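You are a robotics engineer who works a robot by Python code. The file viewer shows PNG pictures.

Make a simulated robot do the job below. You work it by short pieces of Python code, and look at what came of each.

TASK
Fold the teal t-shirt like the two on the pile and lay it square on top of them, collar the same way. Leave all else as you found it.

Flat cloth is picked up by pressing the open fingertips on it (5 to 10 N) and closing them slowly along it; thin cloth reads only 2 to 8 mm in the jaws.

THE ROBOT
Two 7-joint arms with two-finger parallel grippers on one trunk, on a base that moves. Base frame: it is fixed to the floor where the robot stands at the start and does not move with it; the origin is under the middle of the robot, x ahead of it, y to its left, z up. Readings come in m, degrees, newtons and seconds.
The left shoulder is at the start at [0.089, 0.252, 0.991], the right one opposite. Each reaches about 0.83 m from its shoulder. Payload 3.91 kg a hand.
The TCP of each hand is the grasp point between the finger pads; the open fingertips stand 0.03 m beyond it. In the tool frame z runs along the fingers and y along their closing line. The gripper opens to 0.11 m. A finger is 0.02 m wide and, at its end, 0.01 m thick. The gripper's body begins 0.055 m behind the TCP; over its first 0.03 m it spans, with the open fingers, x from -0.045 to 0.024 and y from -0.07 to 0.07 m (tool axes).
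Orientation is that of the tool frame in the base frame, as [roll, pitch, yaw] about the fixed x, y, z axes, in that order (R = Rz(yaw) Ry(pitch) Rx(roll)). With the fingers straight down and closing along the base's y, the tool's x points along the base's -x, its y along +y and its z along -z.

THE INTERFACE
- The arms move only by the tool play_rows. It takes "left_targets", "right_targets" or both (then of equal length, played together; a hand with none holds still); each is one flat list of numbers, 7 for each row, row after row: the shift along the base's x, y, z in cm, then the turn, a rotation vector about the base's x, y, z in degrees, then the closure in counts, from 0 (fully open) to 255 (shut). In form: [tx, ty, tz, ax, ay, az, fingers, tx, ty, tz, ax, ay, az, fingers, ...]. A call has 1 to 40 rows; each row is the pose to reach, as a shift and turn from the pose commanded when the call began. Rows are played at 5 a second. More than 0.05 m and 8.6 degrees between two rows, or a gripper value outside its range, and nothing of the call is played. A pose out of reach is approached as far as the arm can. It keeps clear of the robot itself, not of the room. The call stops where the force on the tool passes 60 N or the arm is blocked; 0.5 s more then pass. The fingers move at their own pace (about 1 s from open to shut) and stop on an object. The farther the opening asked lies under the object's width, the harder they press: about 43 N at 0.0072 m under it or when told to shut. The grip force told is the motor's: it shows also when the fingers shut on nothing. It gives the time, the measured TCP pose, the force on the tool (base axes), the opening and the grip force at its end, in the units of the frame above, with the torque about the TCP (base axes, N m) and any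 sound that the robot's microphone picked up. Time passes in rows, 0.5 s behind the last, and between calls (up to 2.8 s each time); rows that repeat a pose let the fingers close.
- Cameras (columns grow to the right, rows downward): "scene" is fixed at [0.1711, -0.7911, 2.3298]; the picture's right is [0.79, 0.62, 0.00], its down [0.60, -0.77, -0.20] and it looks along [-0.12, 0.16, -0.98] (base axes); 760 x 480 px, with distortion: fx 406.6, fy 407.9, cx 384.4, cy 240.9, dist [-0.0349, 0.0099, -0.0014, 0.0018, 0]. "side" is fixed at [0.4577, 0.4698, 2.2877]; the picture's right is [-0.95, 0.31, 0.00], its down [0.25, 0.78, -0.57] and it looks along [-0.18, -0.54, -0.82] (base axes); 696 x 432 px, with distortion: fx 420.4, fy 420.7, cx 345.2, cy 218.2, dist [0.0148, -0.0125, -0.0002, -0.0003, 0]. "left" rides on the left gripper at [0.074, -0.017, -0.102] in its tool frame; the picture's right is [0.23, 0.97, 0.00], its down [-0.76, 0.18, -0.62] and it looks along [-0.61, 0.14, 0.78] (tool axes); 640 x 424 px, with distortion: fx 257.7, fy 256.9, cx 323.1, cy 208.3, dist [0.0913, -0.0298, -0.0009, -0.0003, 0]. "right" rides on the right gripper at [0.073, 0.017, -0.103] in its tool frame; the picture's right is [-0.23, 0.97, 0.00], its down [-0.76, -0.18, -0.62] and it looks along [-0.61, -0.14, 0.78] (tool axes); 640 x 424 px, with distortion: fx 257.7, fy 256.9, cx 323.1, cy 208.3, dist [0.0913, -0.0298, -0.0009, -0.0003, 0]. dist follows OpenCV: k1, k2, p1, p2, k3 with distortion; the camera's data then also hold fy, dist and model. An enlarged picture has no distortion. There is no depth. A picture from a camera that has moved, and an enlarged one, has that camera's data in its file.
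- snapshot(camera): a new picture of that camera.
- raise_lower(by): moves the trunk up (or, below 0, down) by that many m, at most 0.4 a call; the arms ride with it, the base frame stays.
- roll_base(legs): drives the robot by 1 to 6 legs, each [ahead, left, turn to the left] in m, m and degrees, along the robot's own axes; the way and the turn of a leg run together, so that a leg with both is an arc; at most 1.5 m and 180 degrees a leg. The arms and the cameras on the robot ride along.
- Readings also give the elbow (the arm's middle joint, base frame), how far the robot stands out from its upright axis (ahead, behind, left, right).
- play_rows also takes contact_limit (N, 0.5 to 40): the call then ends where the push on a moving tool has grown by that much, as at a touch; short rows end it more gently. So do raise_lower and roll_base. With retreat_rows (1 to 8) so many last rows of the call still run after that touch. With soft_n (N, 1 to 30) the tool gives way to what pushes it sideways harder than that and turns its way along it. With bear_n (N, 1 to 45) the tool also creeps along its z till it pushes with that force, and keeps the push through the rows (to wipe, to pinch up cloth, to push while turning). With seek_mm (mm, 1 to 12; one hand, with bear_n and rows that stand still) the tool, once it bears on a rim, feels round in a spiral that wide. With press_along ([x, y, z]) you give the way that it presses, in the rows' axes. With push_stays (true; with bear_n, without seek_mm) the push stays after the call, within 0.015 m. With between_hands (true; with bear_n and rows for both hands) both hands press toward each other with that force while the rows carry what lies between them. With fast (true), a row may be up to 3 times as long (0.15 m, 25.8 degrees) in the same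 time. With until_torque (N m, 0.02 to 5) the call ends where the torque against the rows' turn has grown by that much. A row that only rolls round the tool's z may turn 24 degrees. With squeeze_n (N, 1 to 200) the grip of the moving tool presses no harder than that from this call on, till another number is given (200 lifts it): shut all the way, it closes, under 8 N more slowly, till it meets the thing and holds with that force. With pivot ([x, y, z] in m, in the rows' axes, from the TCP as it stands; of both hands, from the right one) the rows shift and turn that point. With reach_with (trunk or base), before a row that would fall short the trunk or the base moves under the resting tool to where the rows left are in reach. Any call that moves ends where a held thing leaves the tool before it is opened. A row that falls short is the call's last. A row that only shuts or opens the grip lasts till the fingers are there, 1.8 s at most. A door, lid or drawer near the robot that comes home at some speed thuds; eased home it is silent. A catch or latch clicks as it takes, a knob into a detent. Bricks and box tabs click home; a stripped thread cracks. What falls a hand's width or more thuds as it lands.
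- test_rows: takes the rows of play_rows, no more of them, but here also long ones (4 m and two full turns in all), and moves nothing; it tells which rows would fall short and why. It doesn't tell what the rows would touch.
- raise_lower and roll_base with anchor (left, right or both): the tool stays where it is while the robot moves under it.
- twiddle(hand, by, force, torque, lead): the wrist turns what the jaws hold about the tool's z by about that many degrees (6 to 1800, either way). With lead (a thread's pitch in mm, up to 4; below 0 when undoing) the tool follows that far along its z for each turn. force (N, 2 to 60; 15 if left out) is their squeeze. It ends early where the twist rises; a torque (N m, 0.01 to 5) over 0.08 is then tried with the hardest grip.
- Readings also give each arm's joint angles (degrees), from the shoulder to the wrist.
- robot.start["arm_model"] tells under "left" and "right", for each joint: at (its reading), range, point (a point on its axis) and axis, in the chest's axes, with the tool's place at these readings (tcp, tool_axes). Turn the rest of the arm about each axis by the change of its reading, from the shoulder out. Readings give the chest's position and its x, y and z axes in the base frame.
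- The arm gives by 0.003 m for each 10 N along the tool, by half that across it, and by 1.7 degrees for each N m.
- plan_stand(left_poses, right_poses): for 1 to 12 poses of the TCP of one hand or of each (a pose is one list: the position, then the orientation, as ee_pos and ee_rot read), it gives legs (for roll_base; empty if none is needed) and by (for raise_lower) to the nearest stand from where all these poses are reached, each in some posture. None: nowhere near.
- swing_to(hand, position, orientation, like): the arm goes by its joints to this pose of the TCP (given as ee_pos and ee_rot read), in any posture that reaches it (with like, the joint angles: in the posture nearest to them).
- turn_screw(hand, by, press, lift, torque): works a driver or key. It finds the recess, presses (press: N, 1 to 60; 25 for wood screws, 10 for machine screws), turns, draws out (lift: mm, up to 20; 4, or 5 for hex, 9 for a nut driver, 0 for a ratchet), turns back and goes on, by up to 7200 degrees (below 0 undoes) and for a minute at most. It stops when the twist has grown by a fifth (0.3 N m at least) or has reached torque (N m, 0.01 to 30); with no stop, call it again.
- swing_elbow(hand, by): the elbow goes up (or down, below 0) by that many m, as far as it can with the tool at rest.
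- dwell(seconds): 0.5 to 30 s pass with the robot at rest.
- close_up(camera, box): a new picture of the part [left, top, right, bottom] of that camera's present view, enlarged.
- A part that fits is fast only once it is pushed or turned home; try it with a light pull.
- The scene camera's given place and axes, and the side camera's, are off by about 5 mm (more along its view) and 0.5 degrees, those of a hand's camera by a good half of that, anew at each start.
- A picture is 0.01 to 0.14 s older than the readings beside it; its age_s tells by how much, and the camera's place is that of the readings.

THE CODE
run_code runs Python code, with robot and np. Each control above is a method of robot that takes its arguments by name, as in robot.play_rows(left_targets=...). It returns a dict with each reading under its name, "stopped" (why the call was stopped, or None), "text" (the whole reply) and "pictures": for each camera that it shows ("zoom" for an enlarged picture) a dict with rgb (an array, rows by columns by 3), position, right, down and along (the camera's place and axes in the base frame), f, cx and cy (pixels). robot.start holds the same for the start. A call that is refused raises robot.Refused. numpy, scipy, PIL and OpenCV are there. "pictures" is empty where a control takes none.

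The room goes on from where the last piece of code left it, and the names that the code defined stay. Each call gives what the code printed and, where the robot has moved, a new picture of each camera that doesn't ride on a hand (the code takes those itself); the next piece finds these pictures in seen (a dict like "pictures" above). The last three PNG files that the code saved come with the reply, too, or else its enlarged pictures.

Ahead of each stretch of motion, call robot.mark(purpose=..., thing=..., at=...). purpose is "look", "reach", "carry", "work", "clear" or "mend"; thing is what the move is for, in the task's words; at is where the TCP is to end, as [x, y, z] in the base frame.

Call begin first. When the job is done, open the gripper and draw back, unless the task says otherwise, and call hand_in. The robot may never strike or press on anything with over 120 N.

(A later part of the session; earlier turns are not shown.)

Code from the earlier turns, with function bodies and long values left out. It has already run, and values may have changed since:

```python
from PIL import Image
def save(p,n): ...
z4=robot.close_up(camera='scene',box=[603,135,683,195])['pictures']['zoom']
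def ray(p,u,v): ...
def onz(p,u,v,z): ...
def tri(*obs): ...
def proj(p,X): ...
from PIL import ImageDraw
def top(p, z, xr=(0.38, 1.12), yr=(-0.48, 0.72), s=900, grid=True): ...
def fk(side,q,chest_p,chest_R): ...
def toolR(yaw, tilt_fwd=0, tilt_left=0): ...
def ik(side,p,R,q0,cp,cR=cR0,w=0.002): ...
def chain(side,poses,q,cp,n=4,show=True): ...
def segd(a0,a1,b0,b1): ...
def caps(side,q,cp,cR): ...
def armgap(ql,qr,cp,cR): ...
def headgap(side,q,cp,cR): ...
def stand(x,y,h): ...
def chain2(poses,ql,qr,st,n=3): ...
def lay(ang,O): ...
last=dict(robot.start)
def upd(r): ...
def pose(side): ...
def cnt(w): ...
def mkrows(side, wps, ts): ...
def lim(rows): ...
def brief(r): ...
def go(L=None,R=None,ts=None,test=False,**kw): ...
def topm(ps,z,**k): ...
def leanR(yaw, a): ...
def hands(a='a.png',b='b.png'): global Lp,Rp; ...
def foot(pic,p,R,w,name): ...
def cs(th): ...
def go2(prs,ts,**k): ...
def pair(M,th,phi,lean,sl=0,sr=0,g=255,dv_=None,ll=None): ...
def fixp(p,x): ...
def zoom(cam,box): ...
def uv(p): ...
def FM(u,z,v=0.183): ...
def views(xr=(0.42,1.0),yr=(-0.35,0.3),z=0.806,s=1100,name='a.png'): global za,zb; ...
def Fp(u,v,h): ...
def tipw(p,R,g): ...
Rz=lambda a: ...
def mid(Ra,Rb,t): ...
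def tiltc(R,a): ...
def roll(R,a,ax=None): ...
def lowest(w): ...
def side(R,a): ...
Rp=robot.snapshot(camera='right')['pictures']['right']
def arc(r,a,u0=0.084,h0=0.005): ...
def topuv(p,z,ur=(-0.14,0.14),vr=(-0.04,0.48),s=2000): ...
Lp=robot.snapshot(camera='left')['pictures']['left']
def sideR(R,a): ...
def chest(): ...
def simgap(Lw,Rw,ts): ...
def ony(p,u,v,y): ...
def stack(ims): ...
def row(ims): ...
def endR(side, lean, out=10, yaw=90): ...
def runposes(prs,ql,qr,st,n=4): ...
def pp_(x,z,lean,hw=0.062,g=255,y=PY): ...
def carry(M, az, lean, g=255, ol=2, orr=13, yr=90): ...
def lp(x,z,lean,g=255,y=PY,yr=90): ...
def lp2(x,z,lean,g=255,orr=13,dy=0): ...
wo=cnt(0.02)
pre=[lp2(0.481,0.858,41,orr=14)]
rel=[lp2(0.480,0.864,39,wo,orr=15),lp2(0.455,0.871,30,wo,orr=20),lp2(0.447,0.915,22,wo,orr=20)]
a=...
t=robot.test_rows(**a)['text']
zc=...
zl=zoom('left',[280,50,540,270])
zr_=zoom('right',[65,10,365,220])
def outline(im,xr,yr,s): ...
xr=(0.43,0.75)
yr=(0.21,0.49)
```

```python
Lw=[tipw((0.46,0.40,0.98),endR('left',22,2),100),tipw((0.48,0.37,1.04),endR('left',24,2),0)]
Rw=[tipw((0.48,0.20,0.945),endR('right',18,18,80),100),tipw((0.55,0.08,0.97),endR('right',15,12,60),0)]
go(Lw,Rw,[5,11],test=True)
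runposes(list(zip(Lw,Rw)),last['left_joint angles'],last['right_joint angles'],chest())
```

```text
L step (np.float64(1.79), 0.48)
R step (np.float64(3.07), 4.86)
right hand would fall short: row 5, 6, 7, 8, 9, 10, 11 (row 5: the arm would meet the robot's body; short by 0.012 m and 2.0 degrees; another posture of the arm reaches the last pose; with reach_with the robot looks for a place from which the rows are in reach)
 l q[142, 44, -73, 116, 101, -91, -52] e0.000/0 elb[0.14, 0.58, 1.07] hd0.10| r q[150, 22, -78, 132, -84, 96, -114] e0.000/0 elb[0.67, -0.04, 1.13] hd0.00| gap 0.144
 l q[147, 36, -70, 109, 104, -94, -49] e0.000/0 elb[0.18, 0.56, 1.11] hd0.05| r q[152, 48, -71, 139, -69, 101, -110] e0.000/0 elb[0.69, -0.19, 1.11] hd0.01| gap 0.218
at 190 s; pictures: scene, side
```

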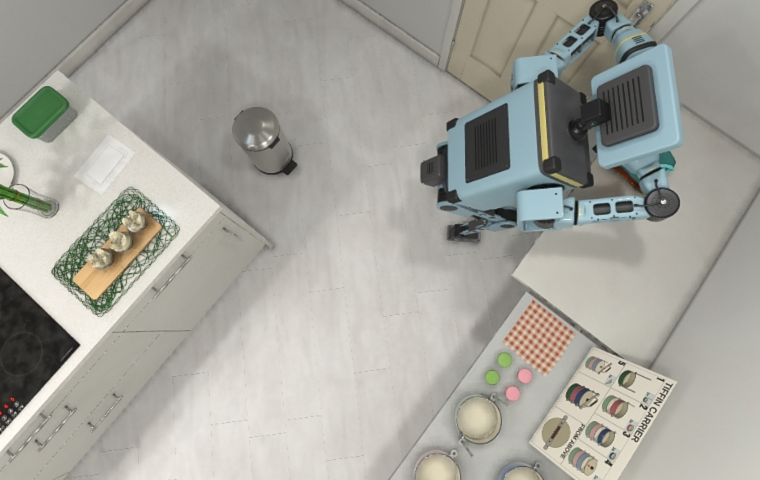

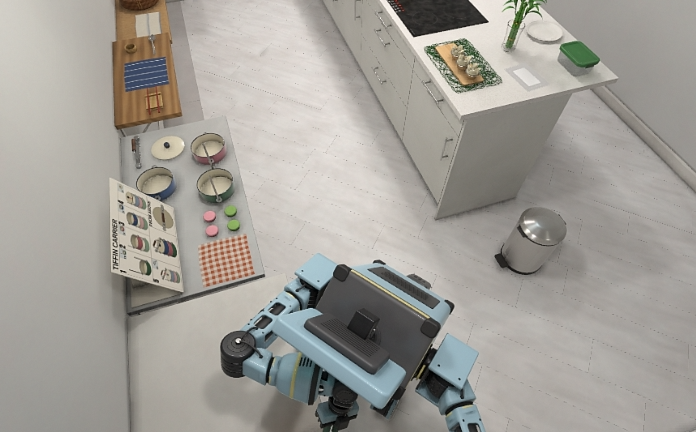

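```python
Rw=[tipw((0.50,0.20,0.915),endR('right',12,16,80),100),tipw((0.60,0.06,0.93),endR('right',8,8,65),0)]
a={'left_targets':mkrows('left',Lw,[5,12]).ravel().tolist(),'right_targets':mkrows('right',Rw,[5,12]).ravel().tolist()}
t=robot.test_rows(**a)['text'];print(t)
if 'every row' in t:
    robot.mark(purpose='clear',thing='folded teal t-shirt',at=Lw[-1][0].tolist())
    r=go(Lw,Rw,[5,12]);print(last['left_elbow'])
    hands('b.png','c.png')
    zc=zoom('scene',[600,120,710,220]);save(zc,'c.png')
    row([outline(top(p,0.858,xr,yr,1900),xr,yr,1900) for p in(Lp,zc)]).save('a.png')
```

```text
every row is in reach
L step (np.float64(1.78), 0.42)
R step (np.float64(3.24), 4.37)
stopped: None t 192.6
left [0.4658, 0.3711, 1.0662] [155.9, 2.0, 89.2] F [0.0, -0.2, 0.5] w 0.1099 g 0.0 q [150.6, 37.2, -74.0, 109.7, 105.9, -91.2, -49.6]
right [0.5982, 0.0572, 0.9596] [-176.5, 10.8, -114.1] F [-0.1, 0.4, -0.7] w 0.1097 g 0.0 q [142.4, 58.1, -73.8, 135.2, -72.9, 100.2, -128.7]
   left joints allow a turn about the tool's z of: [120.0, -220.0]
   right joints allow a turn about the tool's z of: [300.0, -40.0]
   trunk travel left (down, up): [-0.252, 0.262]
   robot x, y, heading: [0.1559, 0.0029, 37.4]
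   chest position: [0.2141, 0.0484, 1.0037]
[0.1672, 0.5531, 1.1185]
at 193 s; pictures: scene, side, b.png, c.png, a.png
```

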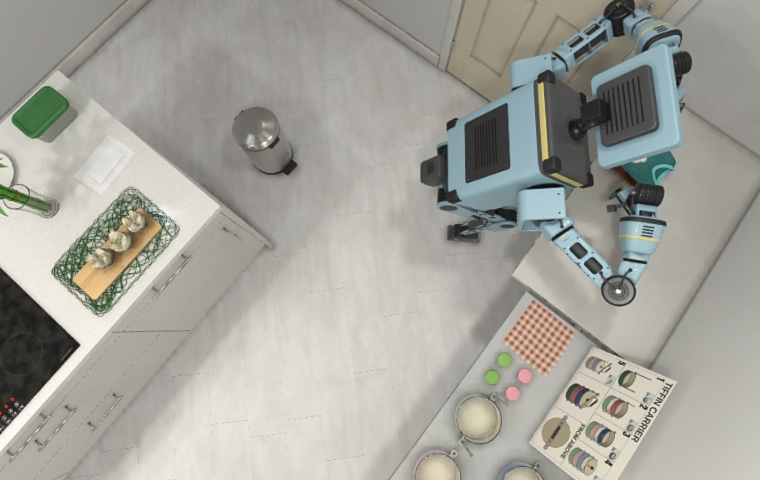

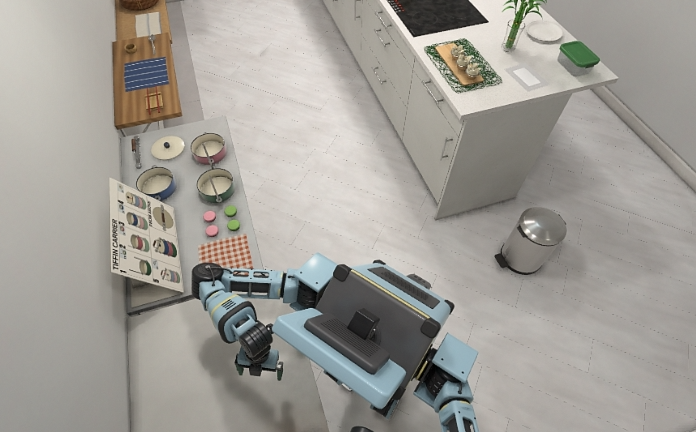

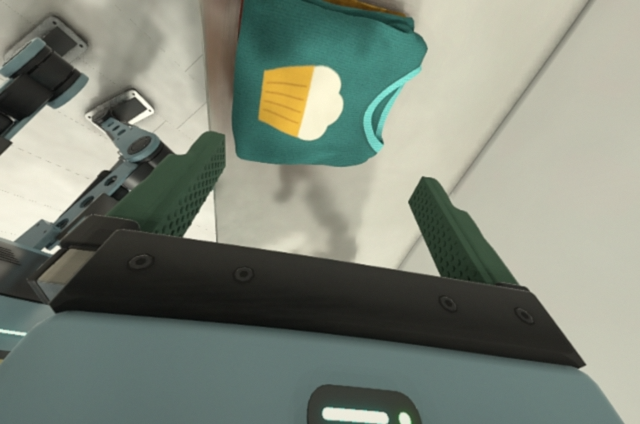

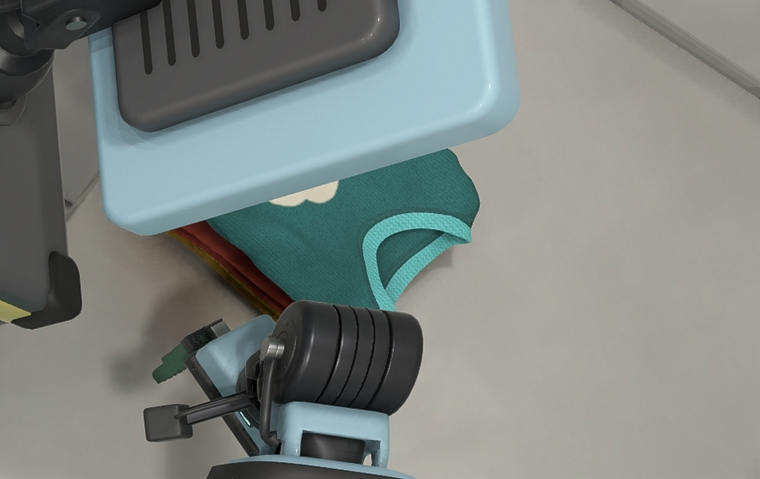

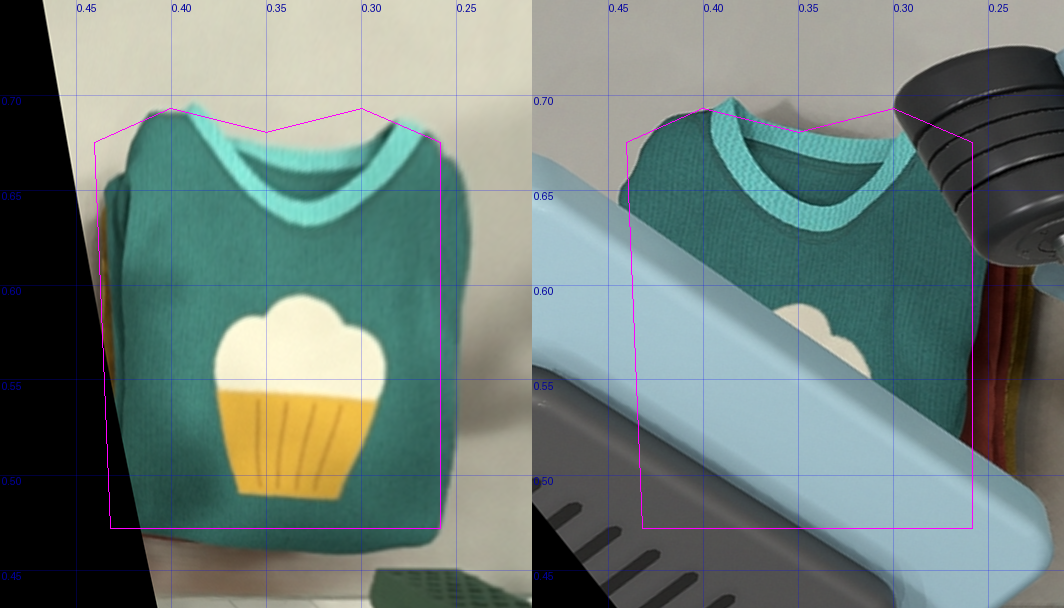

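```python
now=robot.snapshot(camera='scene')['pictures']['scene']['rgb'].astype(float);st0=robot.start['pictures']['scene']['rgb'].astype(float)
n2=robot.snapshot(camera='side')['pictures']['side']['rgb'].astype(float);s2=robot.start['pictures']['side']['rgb'].astype(float)
row([Image.fromarray(np.clip(np.abs(now-st0)*3,0,255).astype(np.uint8)),Image.fromarray(np.clip(np.abs(n2-s2)*3,0,255).astype(np.uint8))]).save('a.png')
Rp=robot.snapshot(camera='right')['pictures']['right']
zc2=zoom('scene',[603,135,683,195]);row([Image.fromarray(z4['rgb']),Image.fromarray(zc2['rgb'])]).save('b.png')
```

```text
at 193 s; pictures: a.png, b.png
```

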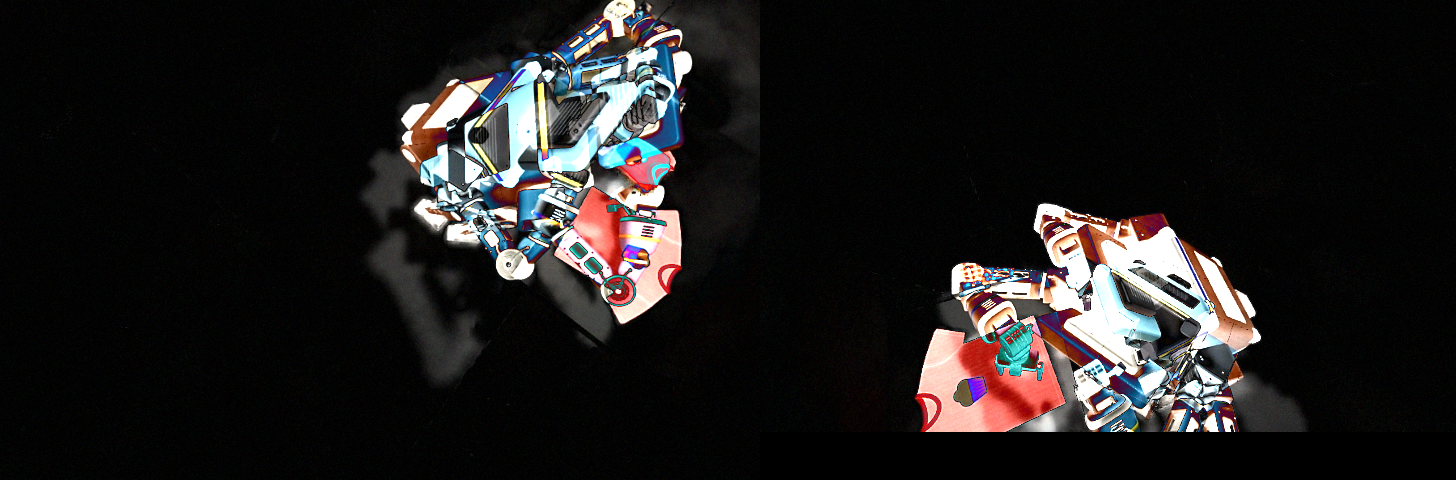

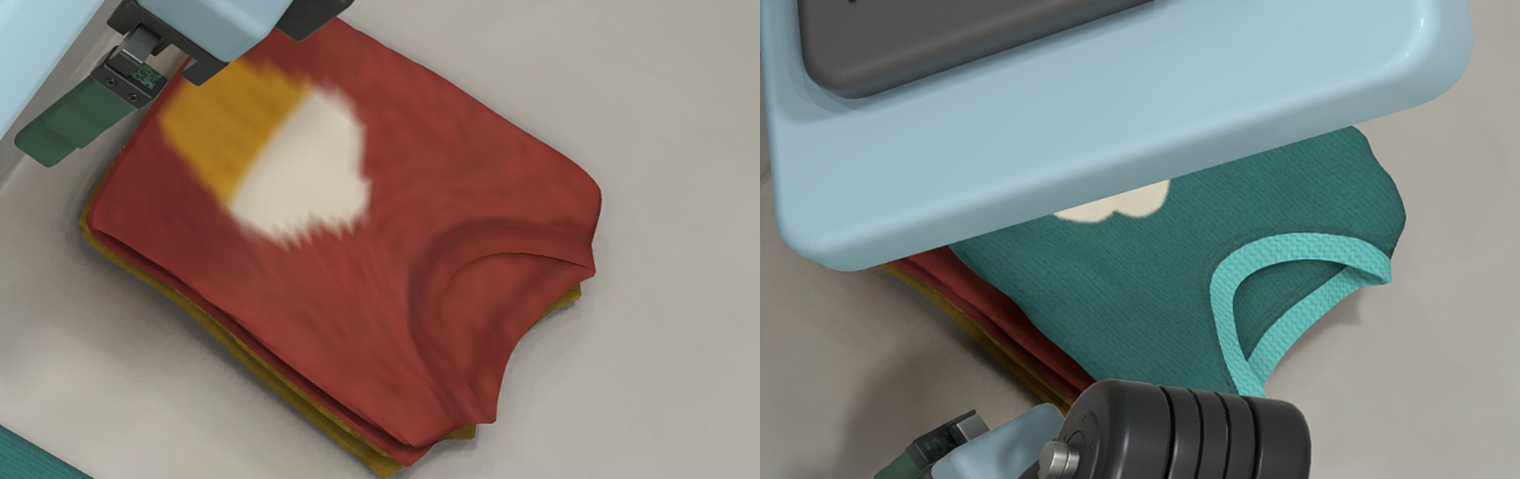

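Request:
hand_in()

```text
Handed in.
```

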